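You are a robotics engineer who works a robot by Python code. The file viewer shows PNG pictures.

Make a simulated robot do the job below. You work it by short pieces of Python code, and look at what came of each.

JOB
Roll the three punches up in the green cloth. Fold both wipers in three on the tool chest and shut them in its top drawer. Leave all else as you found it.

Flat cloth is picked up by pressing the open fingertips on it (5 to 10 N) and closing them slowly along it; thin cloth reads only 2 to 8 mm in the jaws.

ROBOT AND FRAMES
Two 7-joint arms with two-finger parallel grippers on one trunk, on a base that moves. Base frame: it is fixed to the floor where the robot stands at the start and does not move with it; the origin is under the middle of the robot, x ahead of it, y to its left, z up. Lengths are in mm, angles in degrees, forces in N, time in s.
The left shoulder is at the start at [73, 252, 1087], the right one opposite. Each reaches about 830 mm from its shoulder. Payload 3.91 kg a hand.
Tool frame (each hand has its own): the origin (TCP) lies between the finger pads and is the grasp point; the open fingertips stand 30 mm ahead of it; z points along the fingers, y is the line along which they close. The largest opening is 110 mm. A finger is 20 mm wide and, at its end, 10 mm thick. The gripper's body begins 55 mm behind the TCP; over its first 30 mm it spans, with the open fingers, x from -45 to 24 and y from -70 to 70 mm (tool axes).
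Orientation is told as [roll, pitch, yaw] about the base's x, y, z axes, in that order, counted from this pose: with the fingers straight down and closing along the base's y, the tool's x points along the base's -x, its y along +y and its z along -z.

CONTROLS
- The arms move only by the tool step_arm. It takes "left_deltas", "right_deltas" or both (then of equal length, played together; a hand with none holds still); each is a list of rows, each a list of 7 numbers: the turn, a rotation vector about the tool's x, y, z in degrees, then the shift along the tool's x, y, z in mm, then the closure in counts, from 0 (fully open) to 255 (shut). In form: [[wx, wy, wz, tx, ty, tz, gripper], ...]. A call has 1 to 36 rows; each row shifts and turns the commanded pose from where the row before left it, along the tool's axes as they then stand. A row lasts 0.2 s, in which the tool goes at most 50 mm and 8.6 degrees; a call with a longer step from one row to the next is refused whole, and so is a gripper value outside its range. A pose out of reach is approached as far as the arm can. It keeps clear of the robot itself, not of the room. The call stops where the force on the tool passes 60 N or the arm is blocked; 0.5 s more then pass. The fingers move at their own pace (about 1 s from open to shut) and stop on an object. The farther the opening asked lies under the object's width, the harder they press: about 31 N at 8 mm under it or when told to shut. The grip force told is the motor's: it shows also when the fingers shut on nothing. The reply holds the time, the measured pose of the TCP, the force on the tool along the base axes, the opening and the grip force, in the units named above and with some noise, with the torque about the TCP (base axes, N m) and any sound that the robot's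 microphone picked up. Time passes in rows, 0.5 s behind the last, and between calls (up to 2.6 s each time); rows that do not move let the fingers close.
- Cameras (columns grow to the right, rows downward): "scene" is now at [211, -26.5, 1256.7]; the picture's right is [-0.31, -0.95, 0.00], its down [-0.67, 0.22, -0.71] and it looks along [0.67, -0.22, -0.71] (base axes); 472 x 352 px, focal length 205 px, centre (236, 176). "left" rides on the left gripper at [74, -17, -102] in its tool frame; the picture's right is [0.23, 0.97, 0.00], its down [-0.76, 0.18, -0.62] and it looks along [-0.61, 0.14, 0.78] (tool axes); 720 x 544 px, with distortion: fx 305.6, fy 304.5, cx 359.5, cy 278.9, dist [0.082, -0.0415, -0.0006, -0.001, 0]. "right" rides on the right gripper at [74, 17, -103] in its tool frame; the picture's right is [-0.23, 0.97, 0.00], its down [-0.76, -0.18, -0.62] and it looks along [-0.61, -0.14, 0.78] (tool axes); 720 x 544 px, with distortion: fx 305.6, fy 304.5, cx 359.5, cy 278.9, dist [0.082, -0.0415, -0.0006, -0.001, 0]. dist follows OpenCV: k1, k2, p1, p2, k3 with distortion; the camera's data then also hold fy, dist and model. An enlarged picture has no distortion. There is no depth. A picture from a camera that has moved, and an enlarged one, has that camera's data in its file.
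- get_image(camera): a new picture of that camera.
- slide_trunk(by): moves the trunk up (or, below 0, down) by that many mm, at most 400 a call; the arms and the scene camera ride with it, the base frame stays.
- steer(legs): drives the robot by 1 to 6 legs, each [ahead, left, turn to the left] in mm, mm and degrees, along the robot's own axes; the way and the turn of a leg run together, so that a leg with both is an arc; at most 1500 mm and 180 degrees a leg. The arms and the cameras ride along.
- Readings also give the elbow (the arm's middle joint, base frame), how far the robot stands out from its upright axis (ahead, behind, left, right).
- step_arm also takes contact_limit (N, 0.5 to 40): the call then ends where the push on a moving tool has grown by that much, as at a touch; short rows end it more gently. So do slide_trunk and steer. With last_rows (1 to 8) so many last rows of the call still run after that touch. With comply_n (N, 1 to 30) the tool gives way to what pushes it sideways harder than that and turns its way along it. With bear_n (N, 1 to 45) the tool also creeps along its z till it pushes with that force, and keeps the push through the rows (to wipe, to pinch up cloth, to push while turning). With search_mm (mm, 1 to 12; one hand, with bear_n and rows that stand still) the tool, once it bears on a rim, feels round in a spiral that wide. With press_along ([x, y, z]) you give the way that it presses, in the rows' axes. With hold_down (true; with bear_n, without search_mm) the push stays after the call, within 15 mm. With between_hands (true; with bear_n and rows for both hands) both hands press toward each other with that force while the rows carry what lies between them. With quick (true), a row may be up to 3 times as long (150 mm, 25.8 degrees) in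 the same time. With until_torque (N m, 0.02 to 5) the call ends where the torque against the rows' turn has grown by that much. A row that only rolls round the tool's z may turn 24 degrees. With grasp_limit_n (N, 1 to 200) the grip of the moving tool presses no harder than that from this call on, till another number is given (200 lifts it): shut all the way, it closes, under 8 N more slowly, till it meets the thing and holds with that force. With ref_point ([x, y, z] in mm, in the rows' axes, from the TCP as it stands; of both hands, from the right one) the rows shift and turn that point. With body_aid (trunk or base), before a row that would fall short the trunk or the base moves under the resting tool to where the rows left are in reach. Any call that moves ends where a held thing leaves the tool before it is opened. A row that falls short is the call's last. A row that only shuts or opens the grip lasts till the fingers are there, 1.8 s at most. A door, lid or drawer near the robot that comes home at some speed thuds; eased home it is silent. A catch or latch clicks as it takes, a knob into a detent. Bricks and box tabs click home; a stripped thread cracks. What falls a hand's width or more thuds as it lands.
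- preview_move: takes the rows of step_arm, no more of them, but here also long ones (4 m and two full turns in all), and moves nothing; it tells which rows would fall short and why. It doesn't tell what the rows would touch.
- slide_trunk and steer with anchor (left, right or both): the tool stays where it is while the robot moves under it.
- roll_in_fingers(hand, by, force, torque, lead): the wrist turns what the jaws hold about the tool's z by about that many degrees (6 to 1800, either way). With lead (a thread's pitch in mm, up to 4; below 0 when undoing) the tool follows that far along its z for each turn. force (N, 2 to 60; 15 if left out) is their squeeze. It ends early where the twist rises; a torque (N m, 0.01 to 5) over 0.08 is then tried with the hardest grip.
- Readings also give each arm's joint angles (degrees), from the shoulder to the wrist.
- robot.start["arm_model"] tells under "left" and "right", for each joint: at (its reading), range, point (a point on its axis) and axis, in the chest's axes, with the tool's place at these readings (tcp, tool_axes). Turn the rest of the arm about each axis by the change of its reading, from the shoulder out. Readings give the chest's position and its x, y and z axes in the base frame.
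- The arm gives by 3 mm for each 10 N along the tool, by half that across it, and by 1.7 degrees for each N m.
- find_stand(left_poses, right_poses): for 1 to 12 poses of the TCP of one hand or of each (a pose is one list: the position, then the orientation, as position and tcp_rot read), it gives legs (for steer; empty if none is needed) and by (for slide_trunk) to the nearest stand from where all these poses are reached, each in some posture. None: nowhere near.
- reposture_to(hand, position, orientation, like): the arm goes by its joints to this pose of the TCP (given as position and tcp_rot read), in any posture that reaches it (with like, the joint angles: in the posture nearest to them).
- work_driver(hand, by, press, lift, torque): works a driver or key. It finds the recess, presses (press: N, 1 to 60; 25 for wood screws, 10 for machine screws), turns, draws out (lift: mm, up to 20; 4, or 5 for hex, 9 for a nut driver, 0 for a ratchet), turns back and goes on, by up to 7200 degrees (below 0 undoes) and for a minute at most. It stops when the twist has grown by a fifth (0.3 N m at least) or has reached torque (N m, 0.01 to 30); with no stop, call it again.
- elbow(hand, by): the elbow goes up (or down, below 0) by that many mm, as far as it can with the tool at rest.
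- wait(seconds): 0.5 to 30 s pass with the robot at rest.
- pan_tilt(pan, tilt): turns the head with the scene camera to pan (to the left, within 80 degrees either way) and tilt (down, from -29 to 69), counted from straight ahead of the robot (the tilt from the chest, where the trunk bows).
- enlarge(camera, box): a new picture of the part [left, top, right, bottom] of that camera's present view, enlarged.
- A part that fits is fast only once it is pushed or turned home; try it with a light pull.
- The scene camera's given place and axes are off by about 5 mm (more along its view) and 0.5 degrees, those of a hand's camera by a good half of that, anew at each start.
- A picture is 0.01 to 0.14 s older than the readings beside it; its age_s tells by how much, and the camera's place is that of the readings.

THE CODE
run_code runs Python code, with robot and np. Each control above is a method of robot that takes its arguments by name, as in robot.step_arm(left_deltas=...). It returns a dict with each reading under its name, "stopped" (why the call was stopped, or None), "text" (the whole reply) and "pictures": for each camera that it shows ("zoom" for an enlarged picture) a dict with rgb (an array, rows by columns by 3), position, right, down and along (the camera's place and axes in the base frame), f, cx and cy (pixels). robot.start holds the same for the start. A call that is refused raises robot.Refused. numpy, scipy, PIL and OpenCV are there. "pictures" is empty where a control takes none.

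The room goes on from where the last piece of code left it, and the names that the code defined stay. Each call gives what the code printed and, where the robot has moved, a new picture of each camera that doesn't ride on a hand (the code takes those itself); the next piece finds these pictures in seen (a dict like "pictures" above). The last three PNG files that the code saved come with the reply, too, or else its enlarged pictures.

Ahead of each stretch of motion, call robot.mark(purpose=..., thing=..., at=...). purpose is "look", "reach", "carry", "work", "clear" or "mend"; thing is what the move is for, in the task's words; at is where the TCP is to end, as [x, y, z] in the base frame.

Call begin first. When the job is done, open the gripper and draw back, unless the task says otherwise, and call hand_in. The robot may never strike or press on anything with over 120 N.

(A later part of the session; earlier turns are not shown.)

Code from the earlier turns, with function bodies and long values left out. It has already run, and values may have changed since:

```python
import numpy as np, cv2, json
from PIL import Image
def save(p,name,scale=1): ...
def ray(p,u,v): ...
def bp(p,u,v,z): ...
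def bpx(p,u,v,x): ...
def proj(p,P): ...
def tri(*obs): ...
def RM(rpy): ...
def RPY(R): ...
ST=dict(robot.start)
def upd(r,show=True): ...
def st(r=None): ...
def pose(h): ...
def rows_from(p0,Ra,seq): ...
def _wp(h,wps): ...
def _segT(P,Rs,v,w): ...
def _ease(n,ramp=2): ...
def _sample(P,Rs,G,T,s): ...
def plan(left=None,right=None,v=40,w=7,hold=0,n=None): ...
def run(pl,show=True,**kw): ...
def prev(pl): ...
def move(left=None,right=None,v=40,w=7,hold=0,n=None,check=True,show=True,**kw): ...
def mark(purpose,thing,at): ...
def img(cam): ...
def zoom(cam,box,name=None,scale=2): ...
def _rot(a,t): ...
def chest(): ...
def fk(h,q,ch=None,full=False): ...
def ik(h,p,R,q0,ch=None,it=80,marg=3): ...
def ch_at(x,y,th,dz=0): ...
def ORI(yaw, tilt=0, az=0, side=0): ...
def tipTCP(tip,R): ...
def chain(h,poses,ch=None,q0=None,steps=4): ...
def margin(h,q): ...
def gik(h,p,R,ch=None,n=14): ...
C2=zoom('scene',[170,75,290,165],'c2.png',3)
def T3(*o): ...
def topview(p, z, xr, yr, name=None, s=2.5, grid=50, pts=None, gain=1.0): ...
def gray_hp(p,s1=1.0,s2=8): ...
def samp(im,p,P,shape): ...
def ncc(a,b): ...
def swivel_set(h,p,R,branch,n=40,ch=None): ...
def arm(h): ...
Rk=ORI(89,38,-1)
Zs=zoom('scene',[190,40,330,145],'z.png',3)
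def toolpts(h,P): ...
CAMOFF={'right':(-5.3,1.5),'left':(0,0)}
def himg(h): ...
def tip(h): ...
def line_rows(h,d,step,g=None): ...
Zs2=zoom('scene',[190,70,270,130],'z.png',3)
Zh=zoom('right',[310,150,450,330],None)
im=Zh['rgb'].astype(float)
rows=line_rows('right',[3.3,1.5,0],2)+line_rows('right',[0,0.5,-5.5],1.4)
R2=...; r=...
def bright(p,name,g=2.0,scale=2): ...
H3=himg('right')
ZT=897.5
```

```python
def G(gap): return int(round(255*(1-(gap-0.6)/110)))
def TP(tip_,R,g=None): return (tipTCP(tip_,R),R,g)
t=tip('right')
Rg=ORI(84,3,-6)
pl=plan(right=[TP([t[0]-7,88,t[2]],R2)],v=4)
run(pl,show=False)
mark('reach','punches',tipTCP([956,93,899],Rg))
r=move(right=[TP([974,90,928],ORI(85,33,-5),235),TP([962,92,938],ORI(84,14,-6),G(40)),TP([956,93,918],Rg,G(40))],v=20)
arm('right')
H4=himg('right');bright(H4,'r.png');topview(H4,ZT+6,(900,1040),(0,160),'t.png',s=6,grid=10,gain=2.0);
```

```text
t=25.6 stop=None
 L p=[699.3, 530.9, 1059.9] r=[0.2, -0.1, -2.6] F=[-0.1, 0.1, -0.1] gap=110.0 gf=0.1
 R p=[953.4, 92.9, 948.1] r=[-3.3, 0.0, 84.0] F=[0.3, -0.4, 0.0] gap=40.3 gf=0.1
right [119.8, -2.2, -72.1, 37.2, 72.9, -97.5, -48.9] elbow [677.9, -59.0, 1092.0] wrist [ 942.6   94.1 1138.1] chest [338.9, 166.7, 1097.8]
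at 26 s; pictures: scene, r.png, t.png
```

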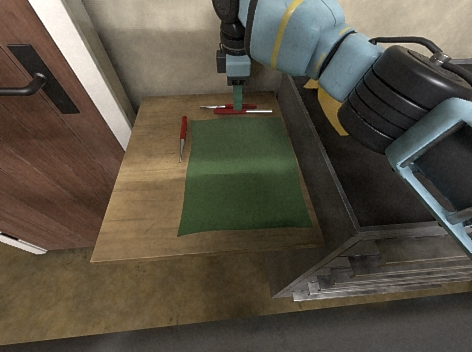

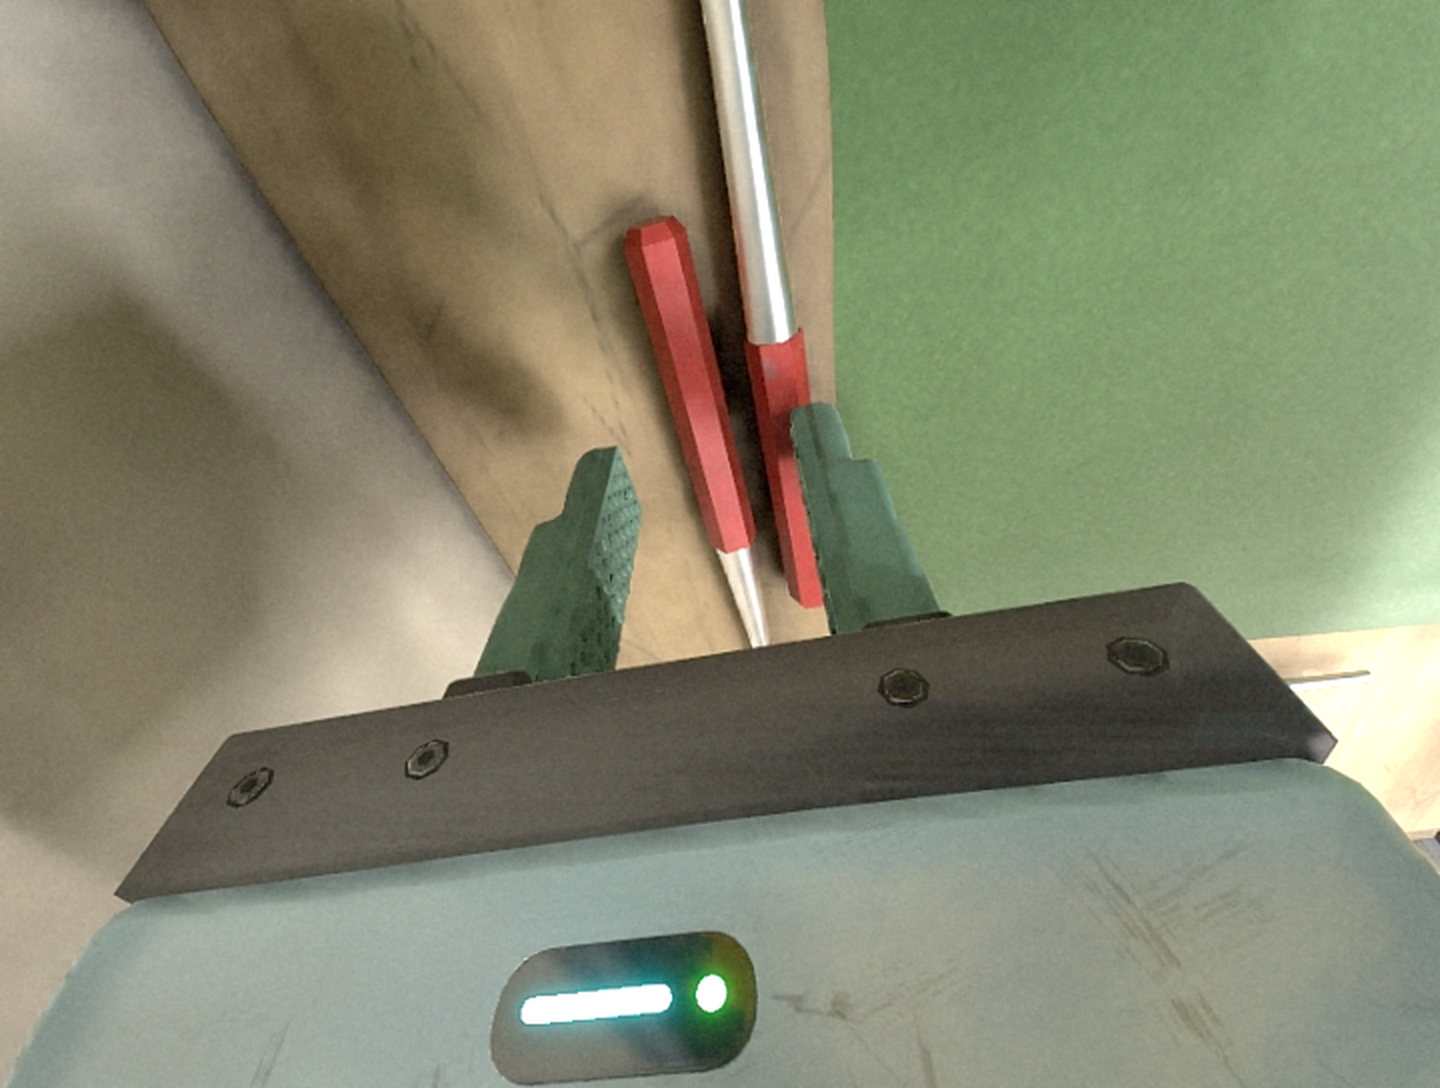

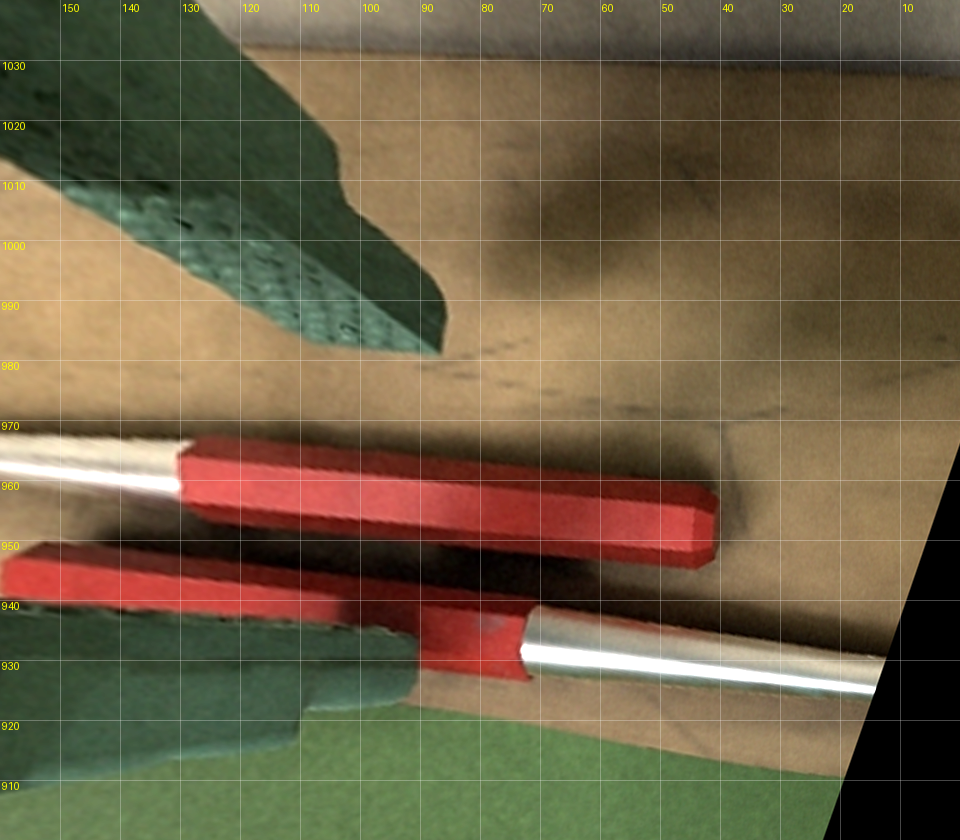

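```python
H4b=himg('right');print(np.abs(H4b['rgb'].astype(int)-H4['rgb']).mean())
Rg=ORI(84,0,-6)
r=move(right=[TP([947,95,914],Rg,G(46)),TP([946.5,95,906],Rg,G(46))],v=8,show=False)
r=run({'right_deltas':line_rows('right',[0,0,-12],1.3)},contact_limit=2.5);print(tip('right'))
H5=himg('right');bright(H5,'r.png',1.5)
```

```text
4.269530398965141
t=28.8 stop=stopped in row 8 (right hand): the force on the tool changed by as much as was asked; the commanded pose now lies on the row's line, as far along as the tool got
 L p=[699.2, 531.0, 1059.8] r=[0.2, -0.1, -2.6] F=[-0.2, 0.2, -0.1] gap=110.0 gf=0.1
 R p=[947.4, 94.9, 929.8] r=[0.2, -0.1, 84.0] F=[0.3, -0.5, 0.8] gap=45.2 gf=0.0
[947.3  95.  899.8]
at 29 s; pictures: scene, r.png
```

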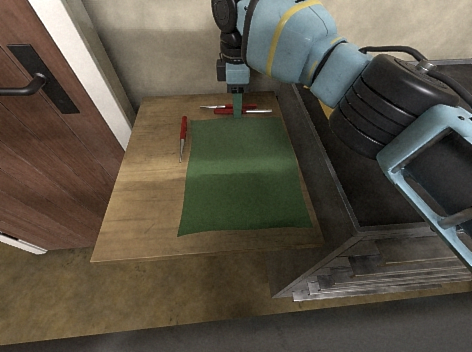

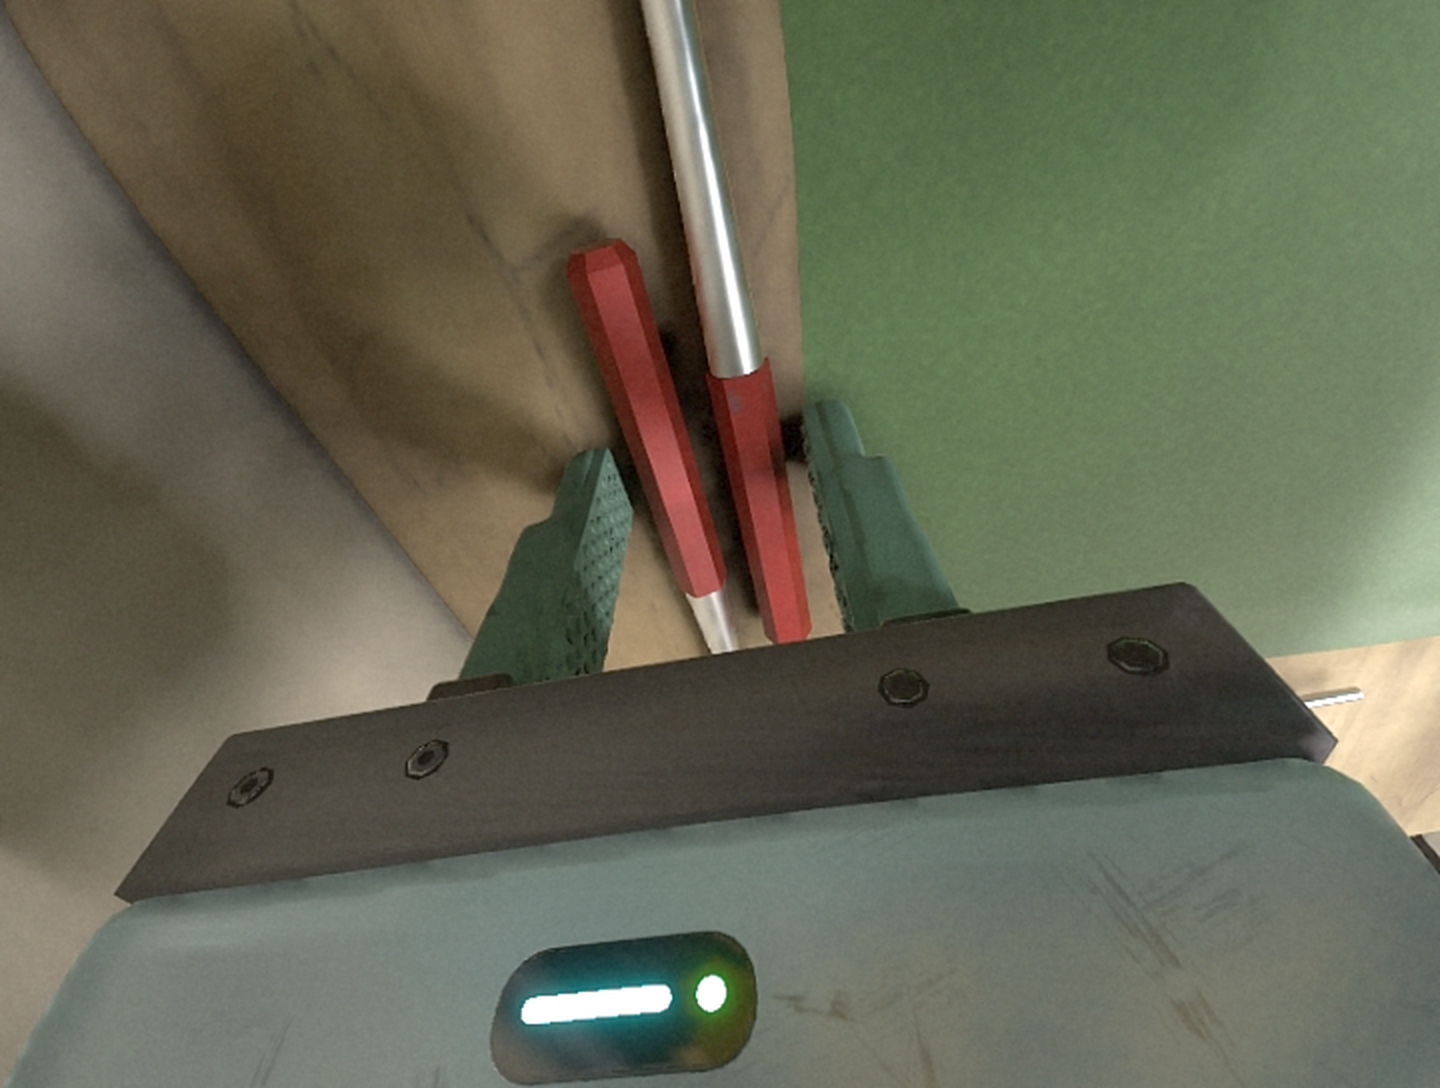

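```python
def grip(h,gs,d=None,**kw):
    p,R=pose(h);t=np.zeros(3) if d is None else R.T@np.array(d,float)/len(gs)
    return run({h+'_deltas':[[0,0,0,*map(float,t),float(g)] for g in gs]},**kw)
rows=line_rows('right',[0,0,1.6],2)+[[0,0,0,0,0,0,g] for g in(165,180,195,210,235,235)]
r=run({'right_deltas':rows})
H6=himg('right');bright(H6,'r.png',1.5)
```

```text
t=40.1 stop=None
 L p=[699.3, 531.0, 1059.8] r=[0.2, -0.1, -2.6] F=[0.0, 0.4, -0.1] gap=110.0 gf=0.0
 R p=[947.2, 94.8, 930.9] r=[0.3, 0.0, 84.0] F=[0.1, -0.3, -0.1] gap=26.3 gf=31.2
at 40 s; pictures: scene, r.png
```

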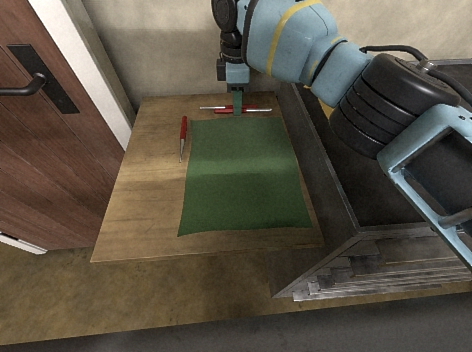

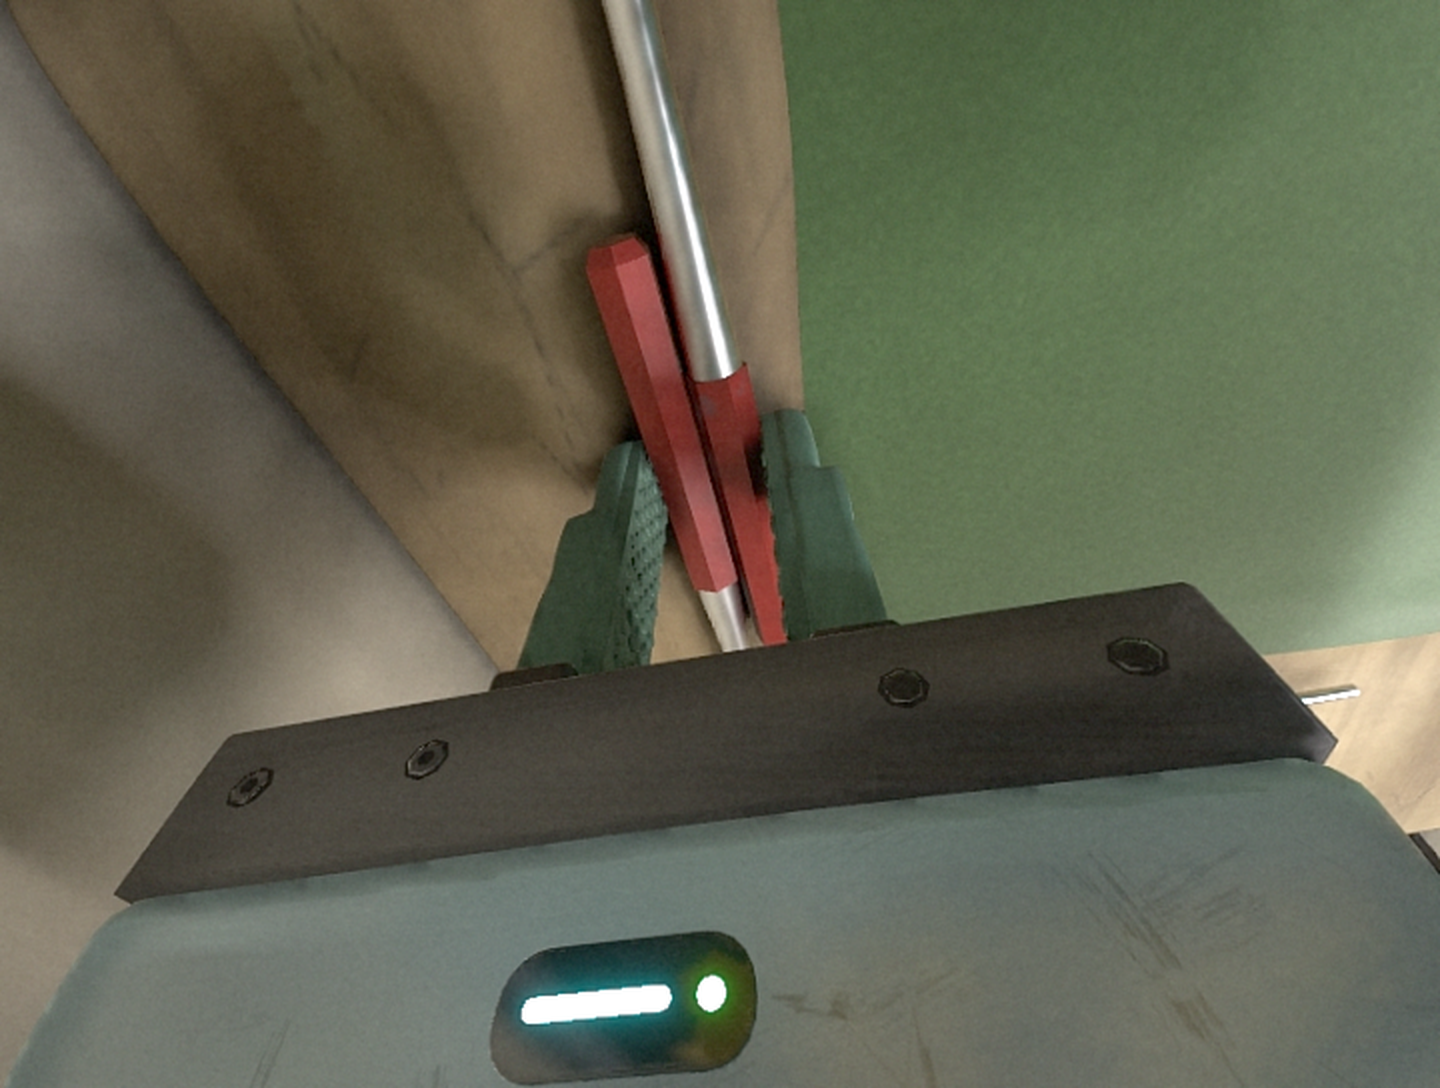

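```python
Rp=ORI(86,0,-4)
mark('carry','punches',tipTCP([704,98,903],Rp))
r=move(right=[TP([944,95,916],Rg),TP([880,96,930],Rp),TP([760,97,930],Rp),TP([706,98,922],Rp)],v=30)
arm('right')
H7=himg('right');bright(H7,'r.png',1.5);topview(H7,900,(570,860),(-40,260),'t.png',s=3.5,grid=20,gain=1.6);
```

```text
t=42.7 stop=None
 L p=[699.4, 531.0, 1059.8] r=[0.2, -0.1, -2.6] F=[0.2, 0.2, 0.0] gap=110.0 gf=0.1
 R p=[706.4, 98.4, 951.3] r=[0.0, 0.0, 86.0] F=[0.0, -0.4, -2.5] gap=26.3 gf=30.8
right [120.6, 23.0, -80.5, 111.8, 93.5, -98.9, 0.7] elbow [659.1, -201.9, 1092.1] wrist [ 706.5   98.9 1141.3] chest [339.1, 166.7, 1097.8]
at 43 s; pictures: scene, r.png, t.png
```

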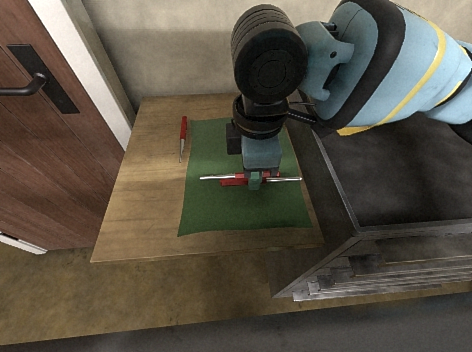

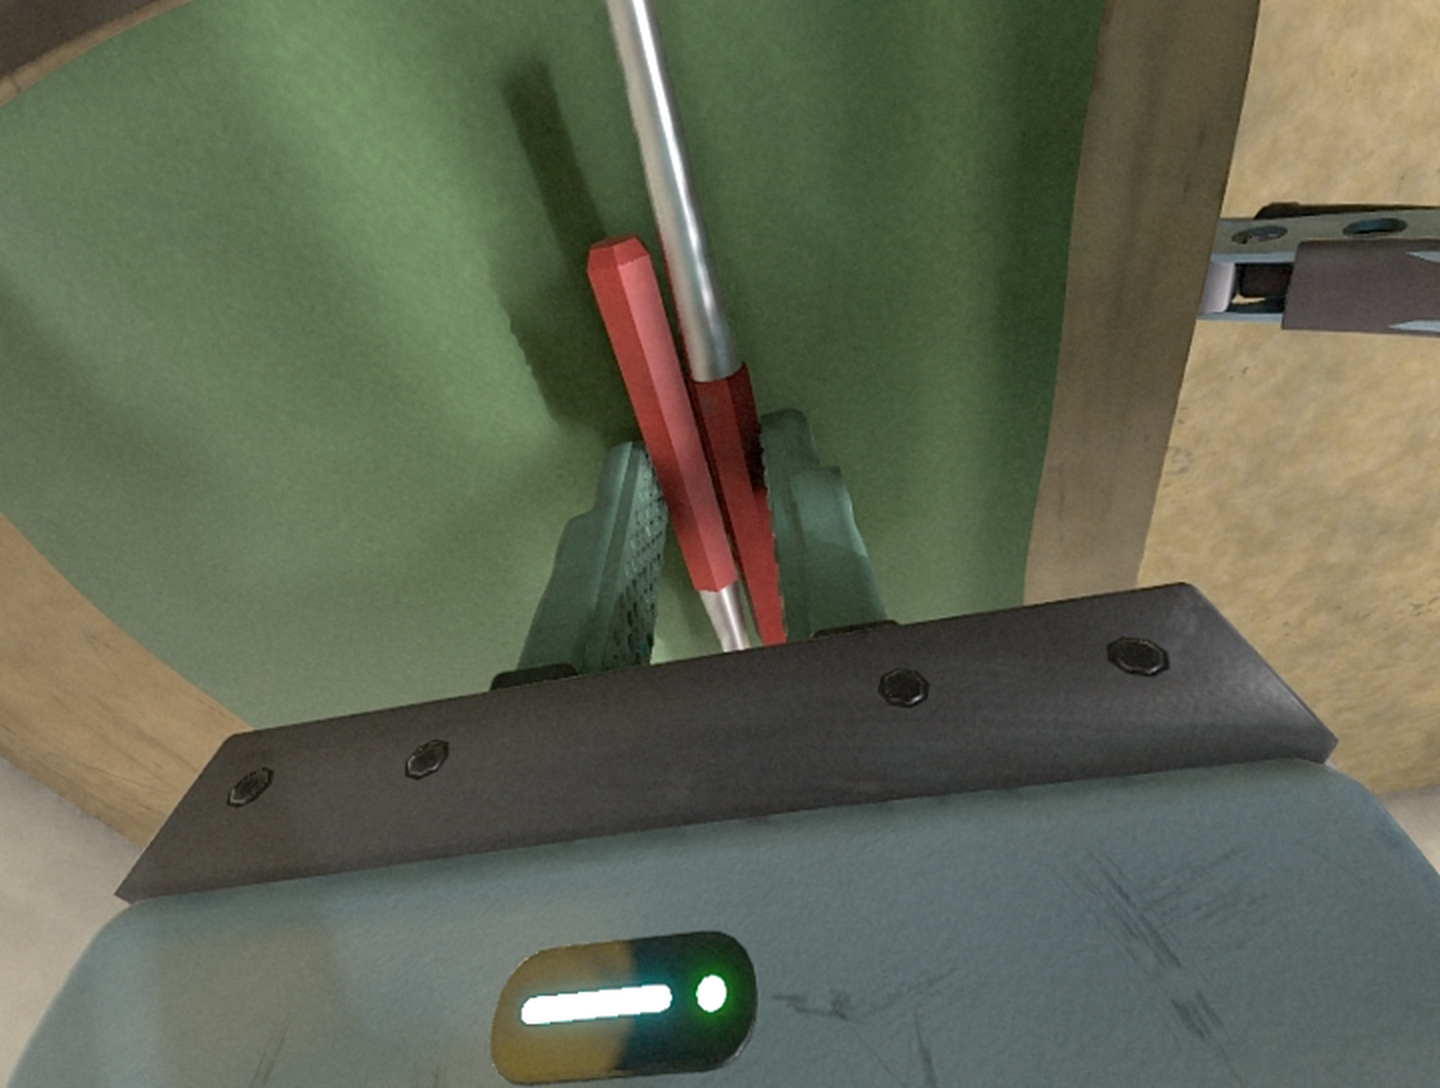

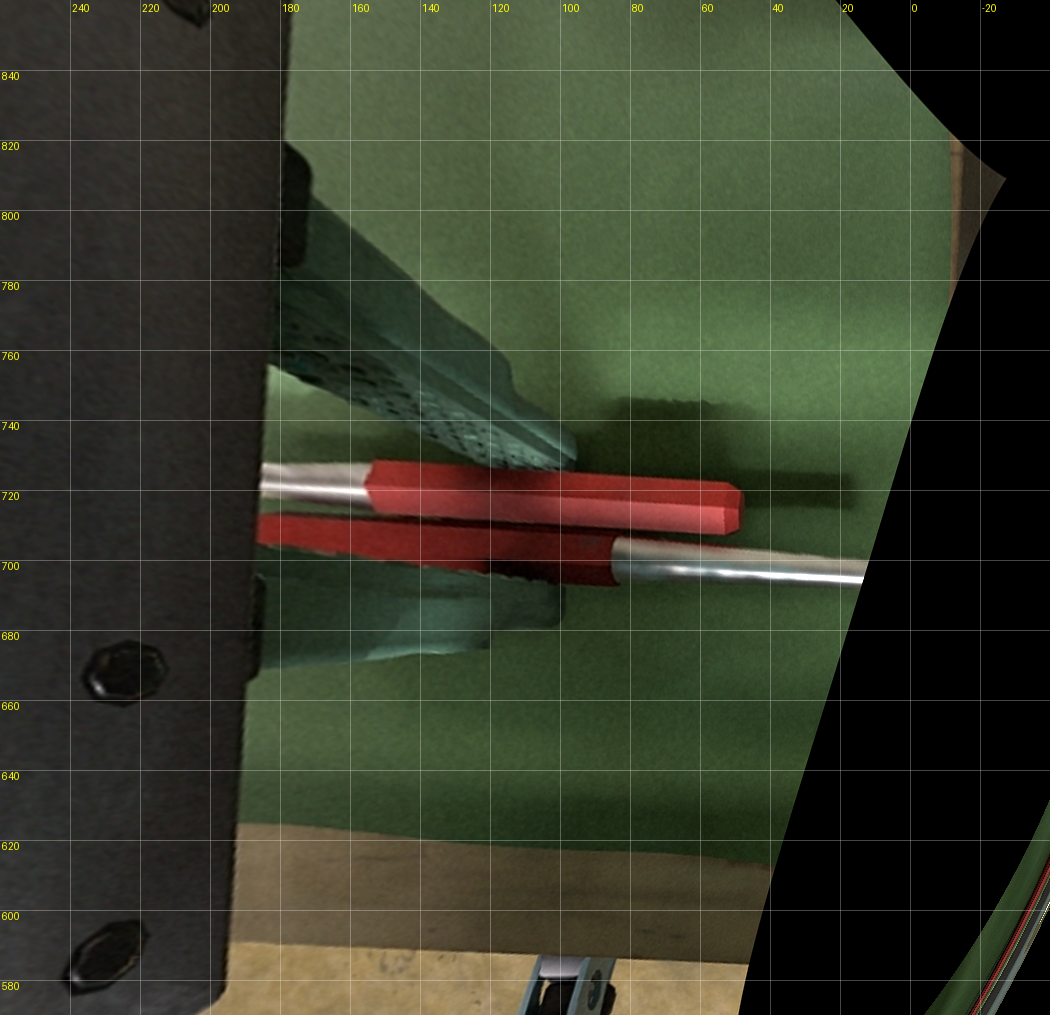

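```python
r=move(right=[TP([704,97.5,908],Rp)],v=8,show=False)
r=run({'right_deltas':line_rows('right',[0,0,-11],1.3)},contact_limit=3.5);print(tip('right'))
mark('clear','punches',tipTCP([704,97.5,925],Rp))
r=grip('right',[G(33)])
t=tip('right')
r=move(right=[TP([t[0],t[1],t[2]+22],Rp)],v=10)
H8=himg('right');bright(H8,'r.png',1.5);topview(H8,906,(640,780),(-20,200),'t.png',s=5,grid=10,gain=1.6);
Zs=zoom('scene',[165,130,335,257],'z.png',3)
```

```text
t=48.8 stop=stopped in row 9 (right hand): the force on the tool changed by as much as was asked; the commanded pose now lies on the row's line, as far along as the tool got
 L p=[699.3, 531.0, 1059.8] r=[0.2, -0.1, -2.6] F=[0.0, 0.1, -0.1] gap=110.0 gf=0.1
 R p=[703.9, 97.5, 931.3] r=[0.0, 0.0, 86.0] F=[0.2, -0.3, 0.5] gap=26.3 gf=31.6
[703.9  97.5 901.3]
t=49.3 stop=None
 L p=[699.3, 531.0, 1059.8] r=[0.2, -0.1, -2.6] F=[0.0, 0.3, 0.1] gap=110.0 gf=0.0
 R p=[703.9, 97.5, 931.3] r=[0.0, 0.0, 86.0] F=[0.1, -0.2, 0.2] gap=32.2 gf=0.0
t=50.6 stop=None
 L p=[699.4, 531.0, 1059.8] r=[0.2, -0.1, -2.6] F=[0.1, 0.2, -0.3] gap=110.0 gf=0.0
 R p=[704.2, 97.1, 952.7] r=[0.0, 0.0, 86.0] F=[0.2, -0.4, 0.3] gap=32.2 gf=0.1
at 51 s; pictures: scene, r.png, t.png, z.png
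```

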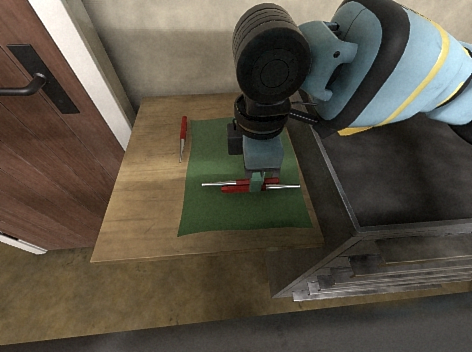

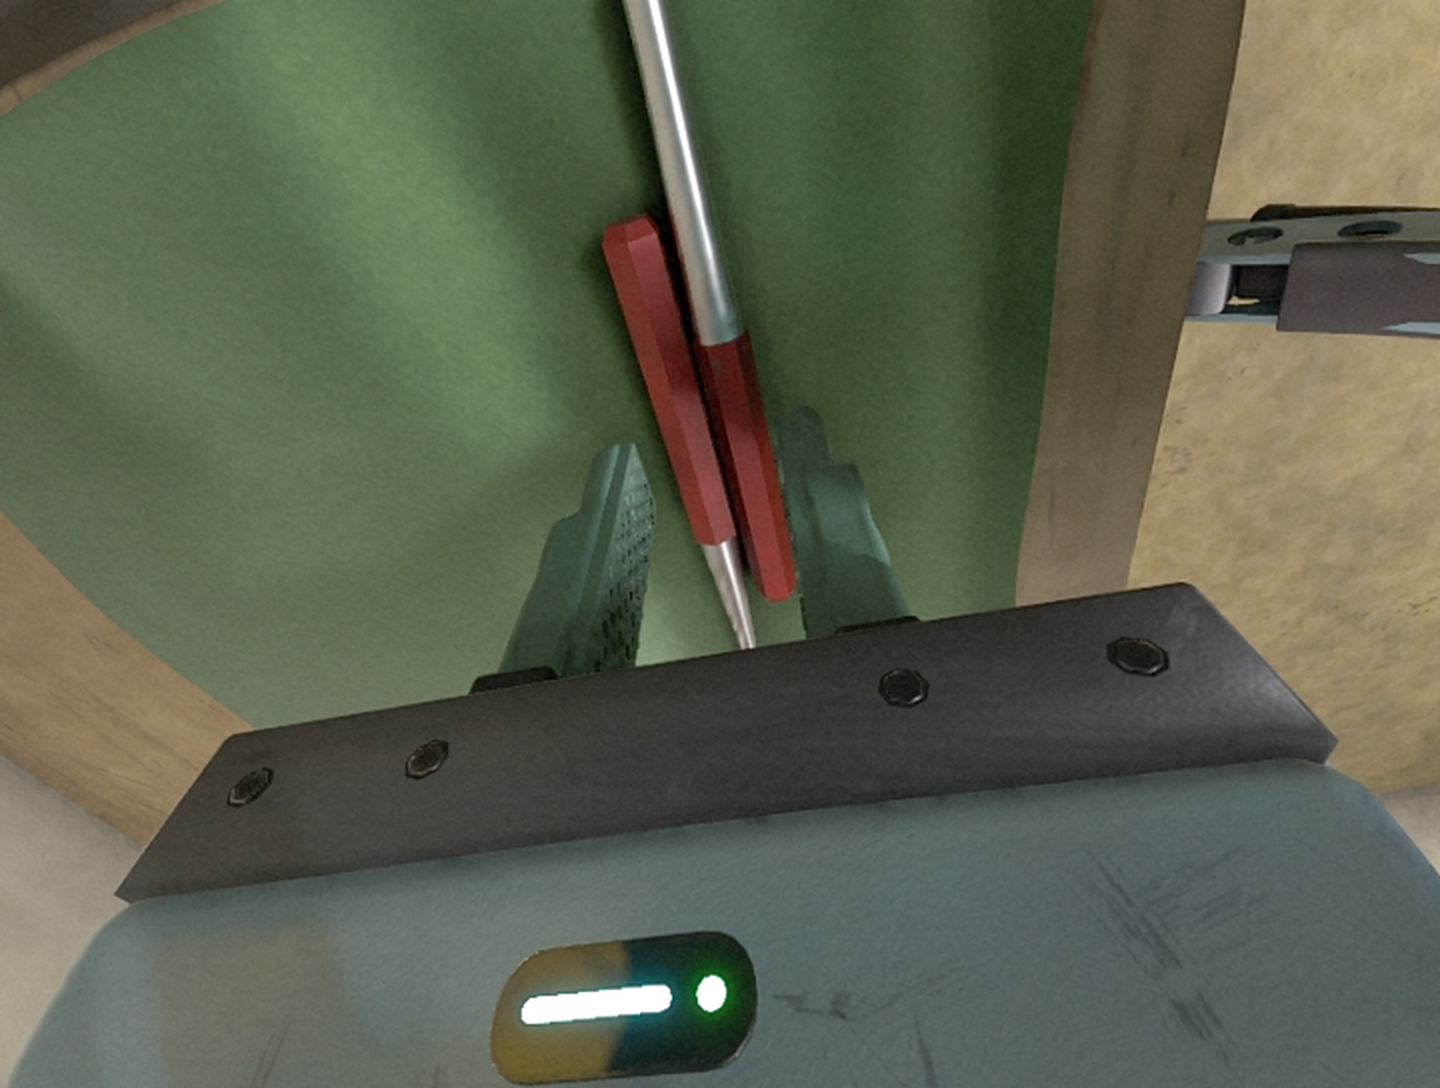

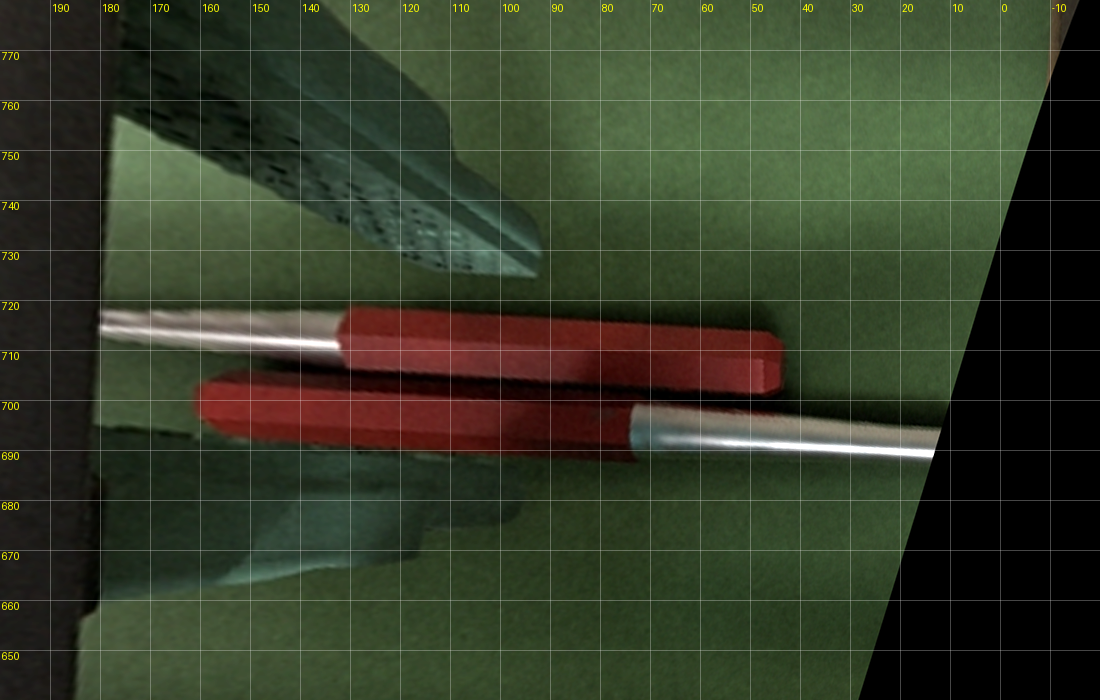

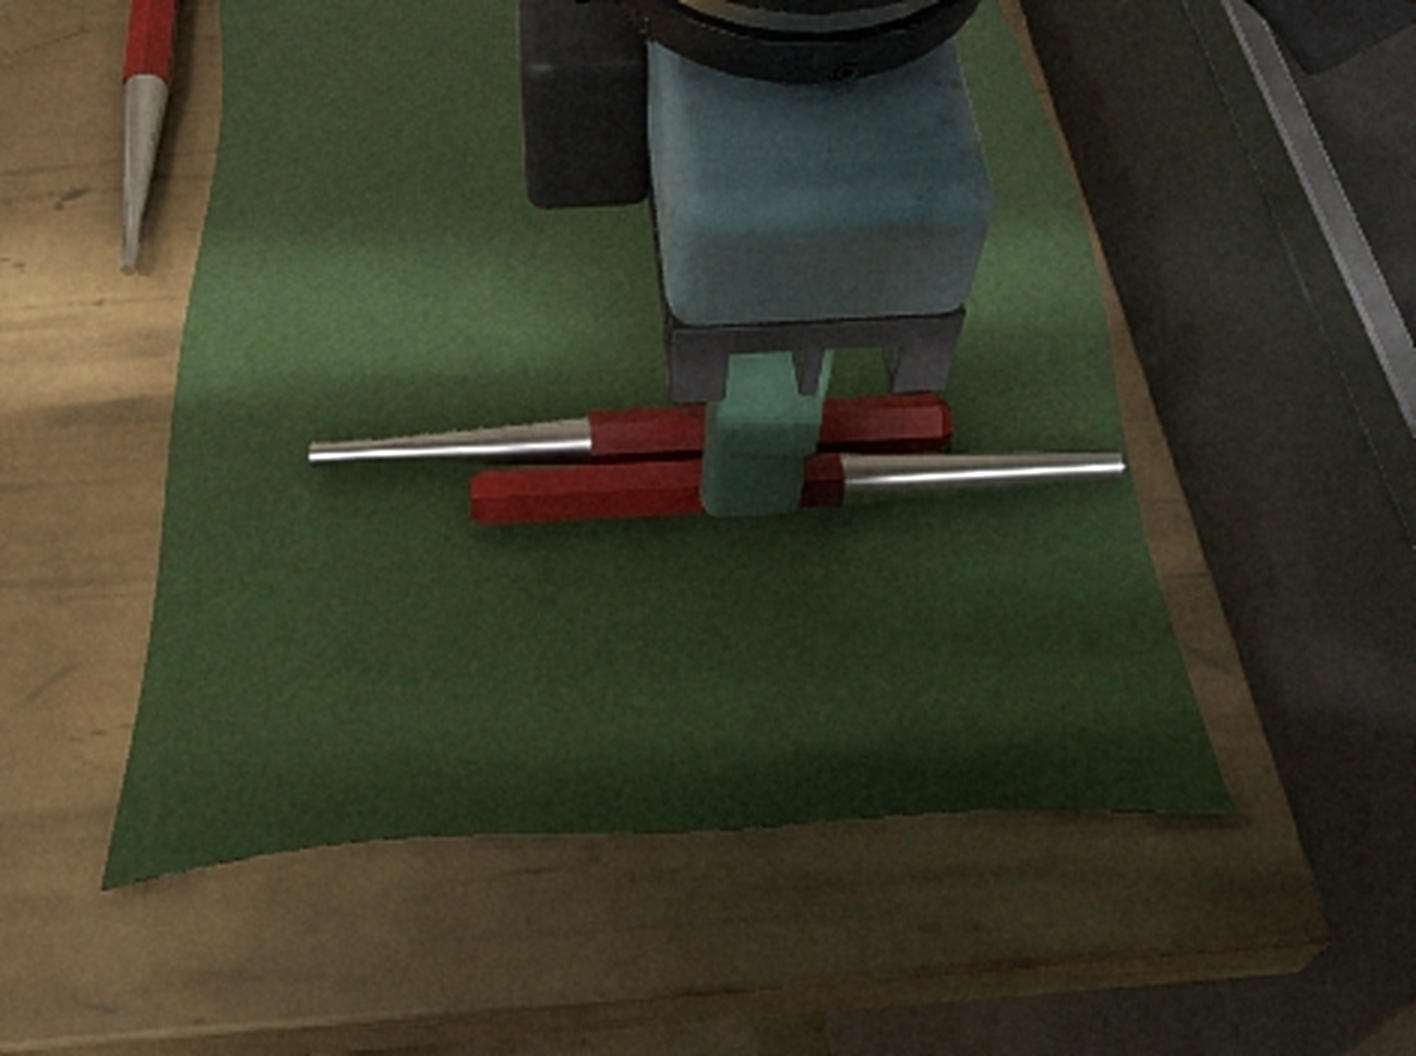

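```python
print(bp(Zs,1124/3,462/3,908.5),bp(Zs,845/3,478/3,908.5),bp(Zs,472/3,500/3,908.5),bp(Zs,950/3,420/3,908.5),bp(Zs,310/3,453/3,908.5))
Rl=ORI(-3,0)
mark('reach','punches',tipTCP([871,232,925],Rl))
pl=plan(left=[TP([800,340,1000],Rl,G(50)),TP([866,234,935],Rl,G(30))],right=[TP([695,20,926],Rp,255),TP([690,-6,920],Rp,255)],v=35)
print(prev(pl))
r=run(pl);arm('left');arm('right')
H9=himg('right');bright(H9,'r.png',1.5)
L3=img('left');bright(L3,'l.png',1.3)
print('tips L',proj(L3,toolpts('left',[[10,-ST['left_finger_gap']/2,30],[10,ST['left_finger_gap']/2,30]]))*2)
```

```text
[693.3   0.3 908.5] [697.3  66.7 908.5] [702.5 154.1 908.5] [710.4  38.1 908.5] [720.6 191.1 908.5]
every row is in reach
t=53.7 stop=None
 L p=[865.7, 233.7, 965.3] r=[0.1, 0.2, -2.8] F=[-0.1, 0.4, -0.1] gap=30.9 gf=0.0
 R p=[689.8, -5.7, 950.8] r=[-0.1, 0.1, 86.1] F=[0.2, -0.2, 0.2] gap=0.0 gf=25.2
left [127.5, 19.4, -88.8, 77.5, -84.3, 95.0, -121.9] elbow [692.0, 486.0, 1127.1] wrist [ 866.8  233.7 1155.2] chest [339.0, 166.8, 1097.6]
right [119.0, 41.7, -78.0, 123.3, 94.9, -99.9, -6.7] elbow [605.1, -296.9, 1085.8] wrist [ 689.5   -4.8 1140.7] chest [339.0, 166.8, 1097.6]
tips L [[663.  407.5]
 [790.7 435.2]]
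at 54 s; pictures: scene, r.png, l.png
```

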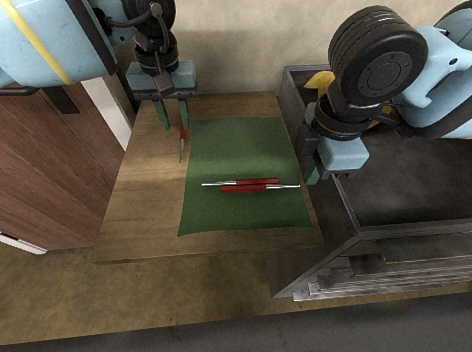

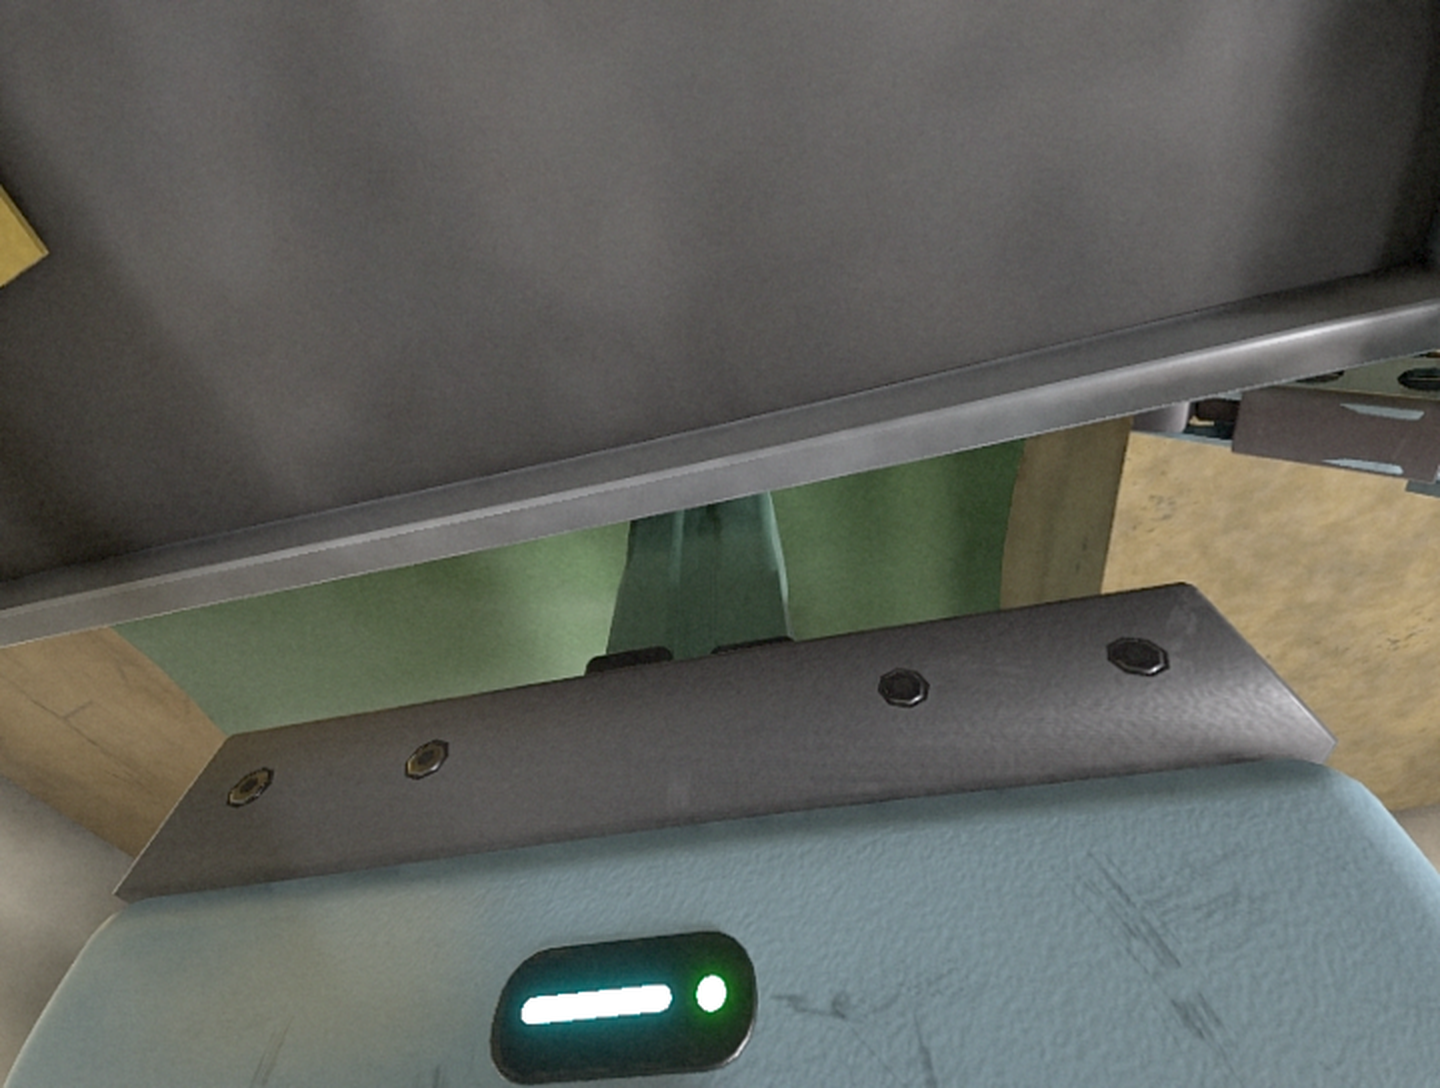

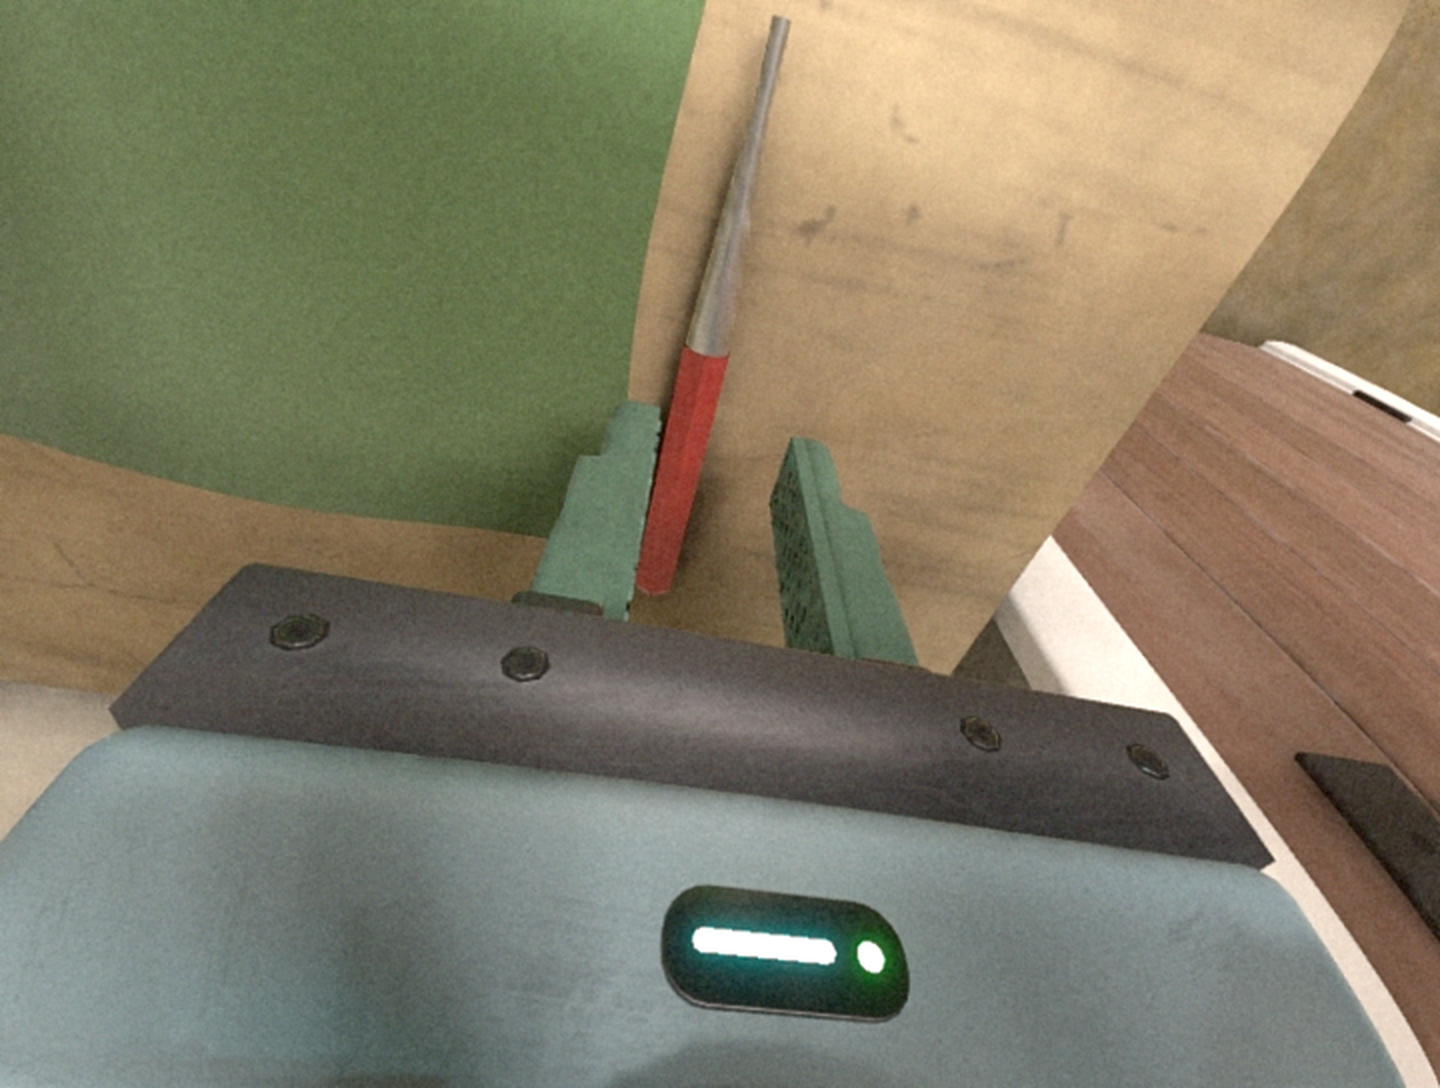

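```python
CAMOFF['left']=(-0.4,0)
L3=himg('left')
for z in(904,906,908): print(z,bp(L3,780/2,19/2,z),bp(L3,707/2,350/2,z+3),bp(L3,653/2,588/2,z+3))
print(tri((L3,780/2,19/2),(C2,122/3,1021/3)))
mark('work','punches',tipTCP([693,33,902.5],Rp))
r=move(right=[TP([690,-7,902.8],Rp)],v=5,contact_limit=5)
if not r['stopped']:
    r=move(right=[TP([692.6,32,902.8],Rp)],v=6,contact_limit=8)
Zs=zoom('scene',[165,130,335,257],'z.png',3)
```

```text
904 [784.5 231.7 904. ] [849.9 228.2 907. ] [935.8 223.6 907. ]
906 [784.6 231.6 906. ] [849.2 228.1 909. ] [934.  223.6 909. ]
908 [784.7 231.4 908. ] [848.5 228.  911. ] [932.2 223.5 911. ]
(array([784.3, 233.6, 908.2]), [2.3, 2.3])
t=55.1 stop=None
 L p=[865.8, 233.6, 965.3] r=[0.1, 0.2, -2.8] F=[-0.1, 0.4, -0.2] gap=30.9 gf=0.0
 R p=[689.5, -6.8, 933.3] r=[-0.1, 0.1, 86.1] F=[0.2, -0.4, 0.0] gap=0.0 gf=24.7
t=57.4 stop=None
 L p=[865.8, 233.6, 965.3] r=[0.1, 0.2, -2.8] F=[0.0, 0.4, -0.1] gap=30.9 gf=0.1
 R p=[692.9, 32.4, 932.8] r=[-0.1, 0.2, 86.1] F=[0.3, -0.8, 0.0] gap=0.0 gf=24.0
at 57 s; pictures: scene, z.png
```

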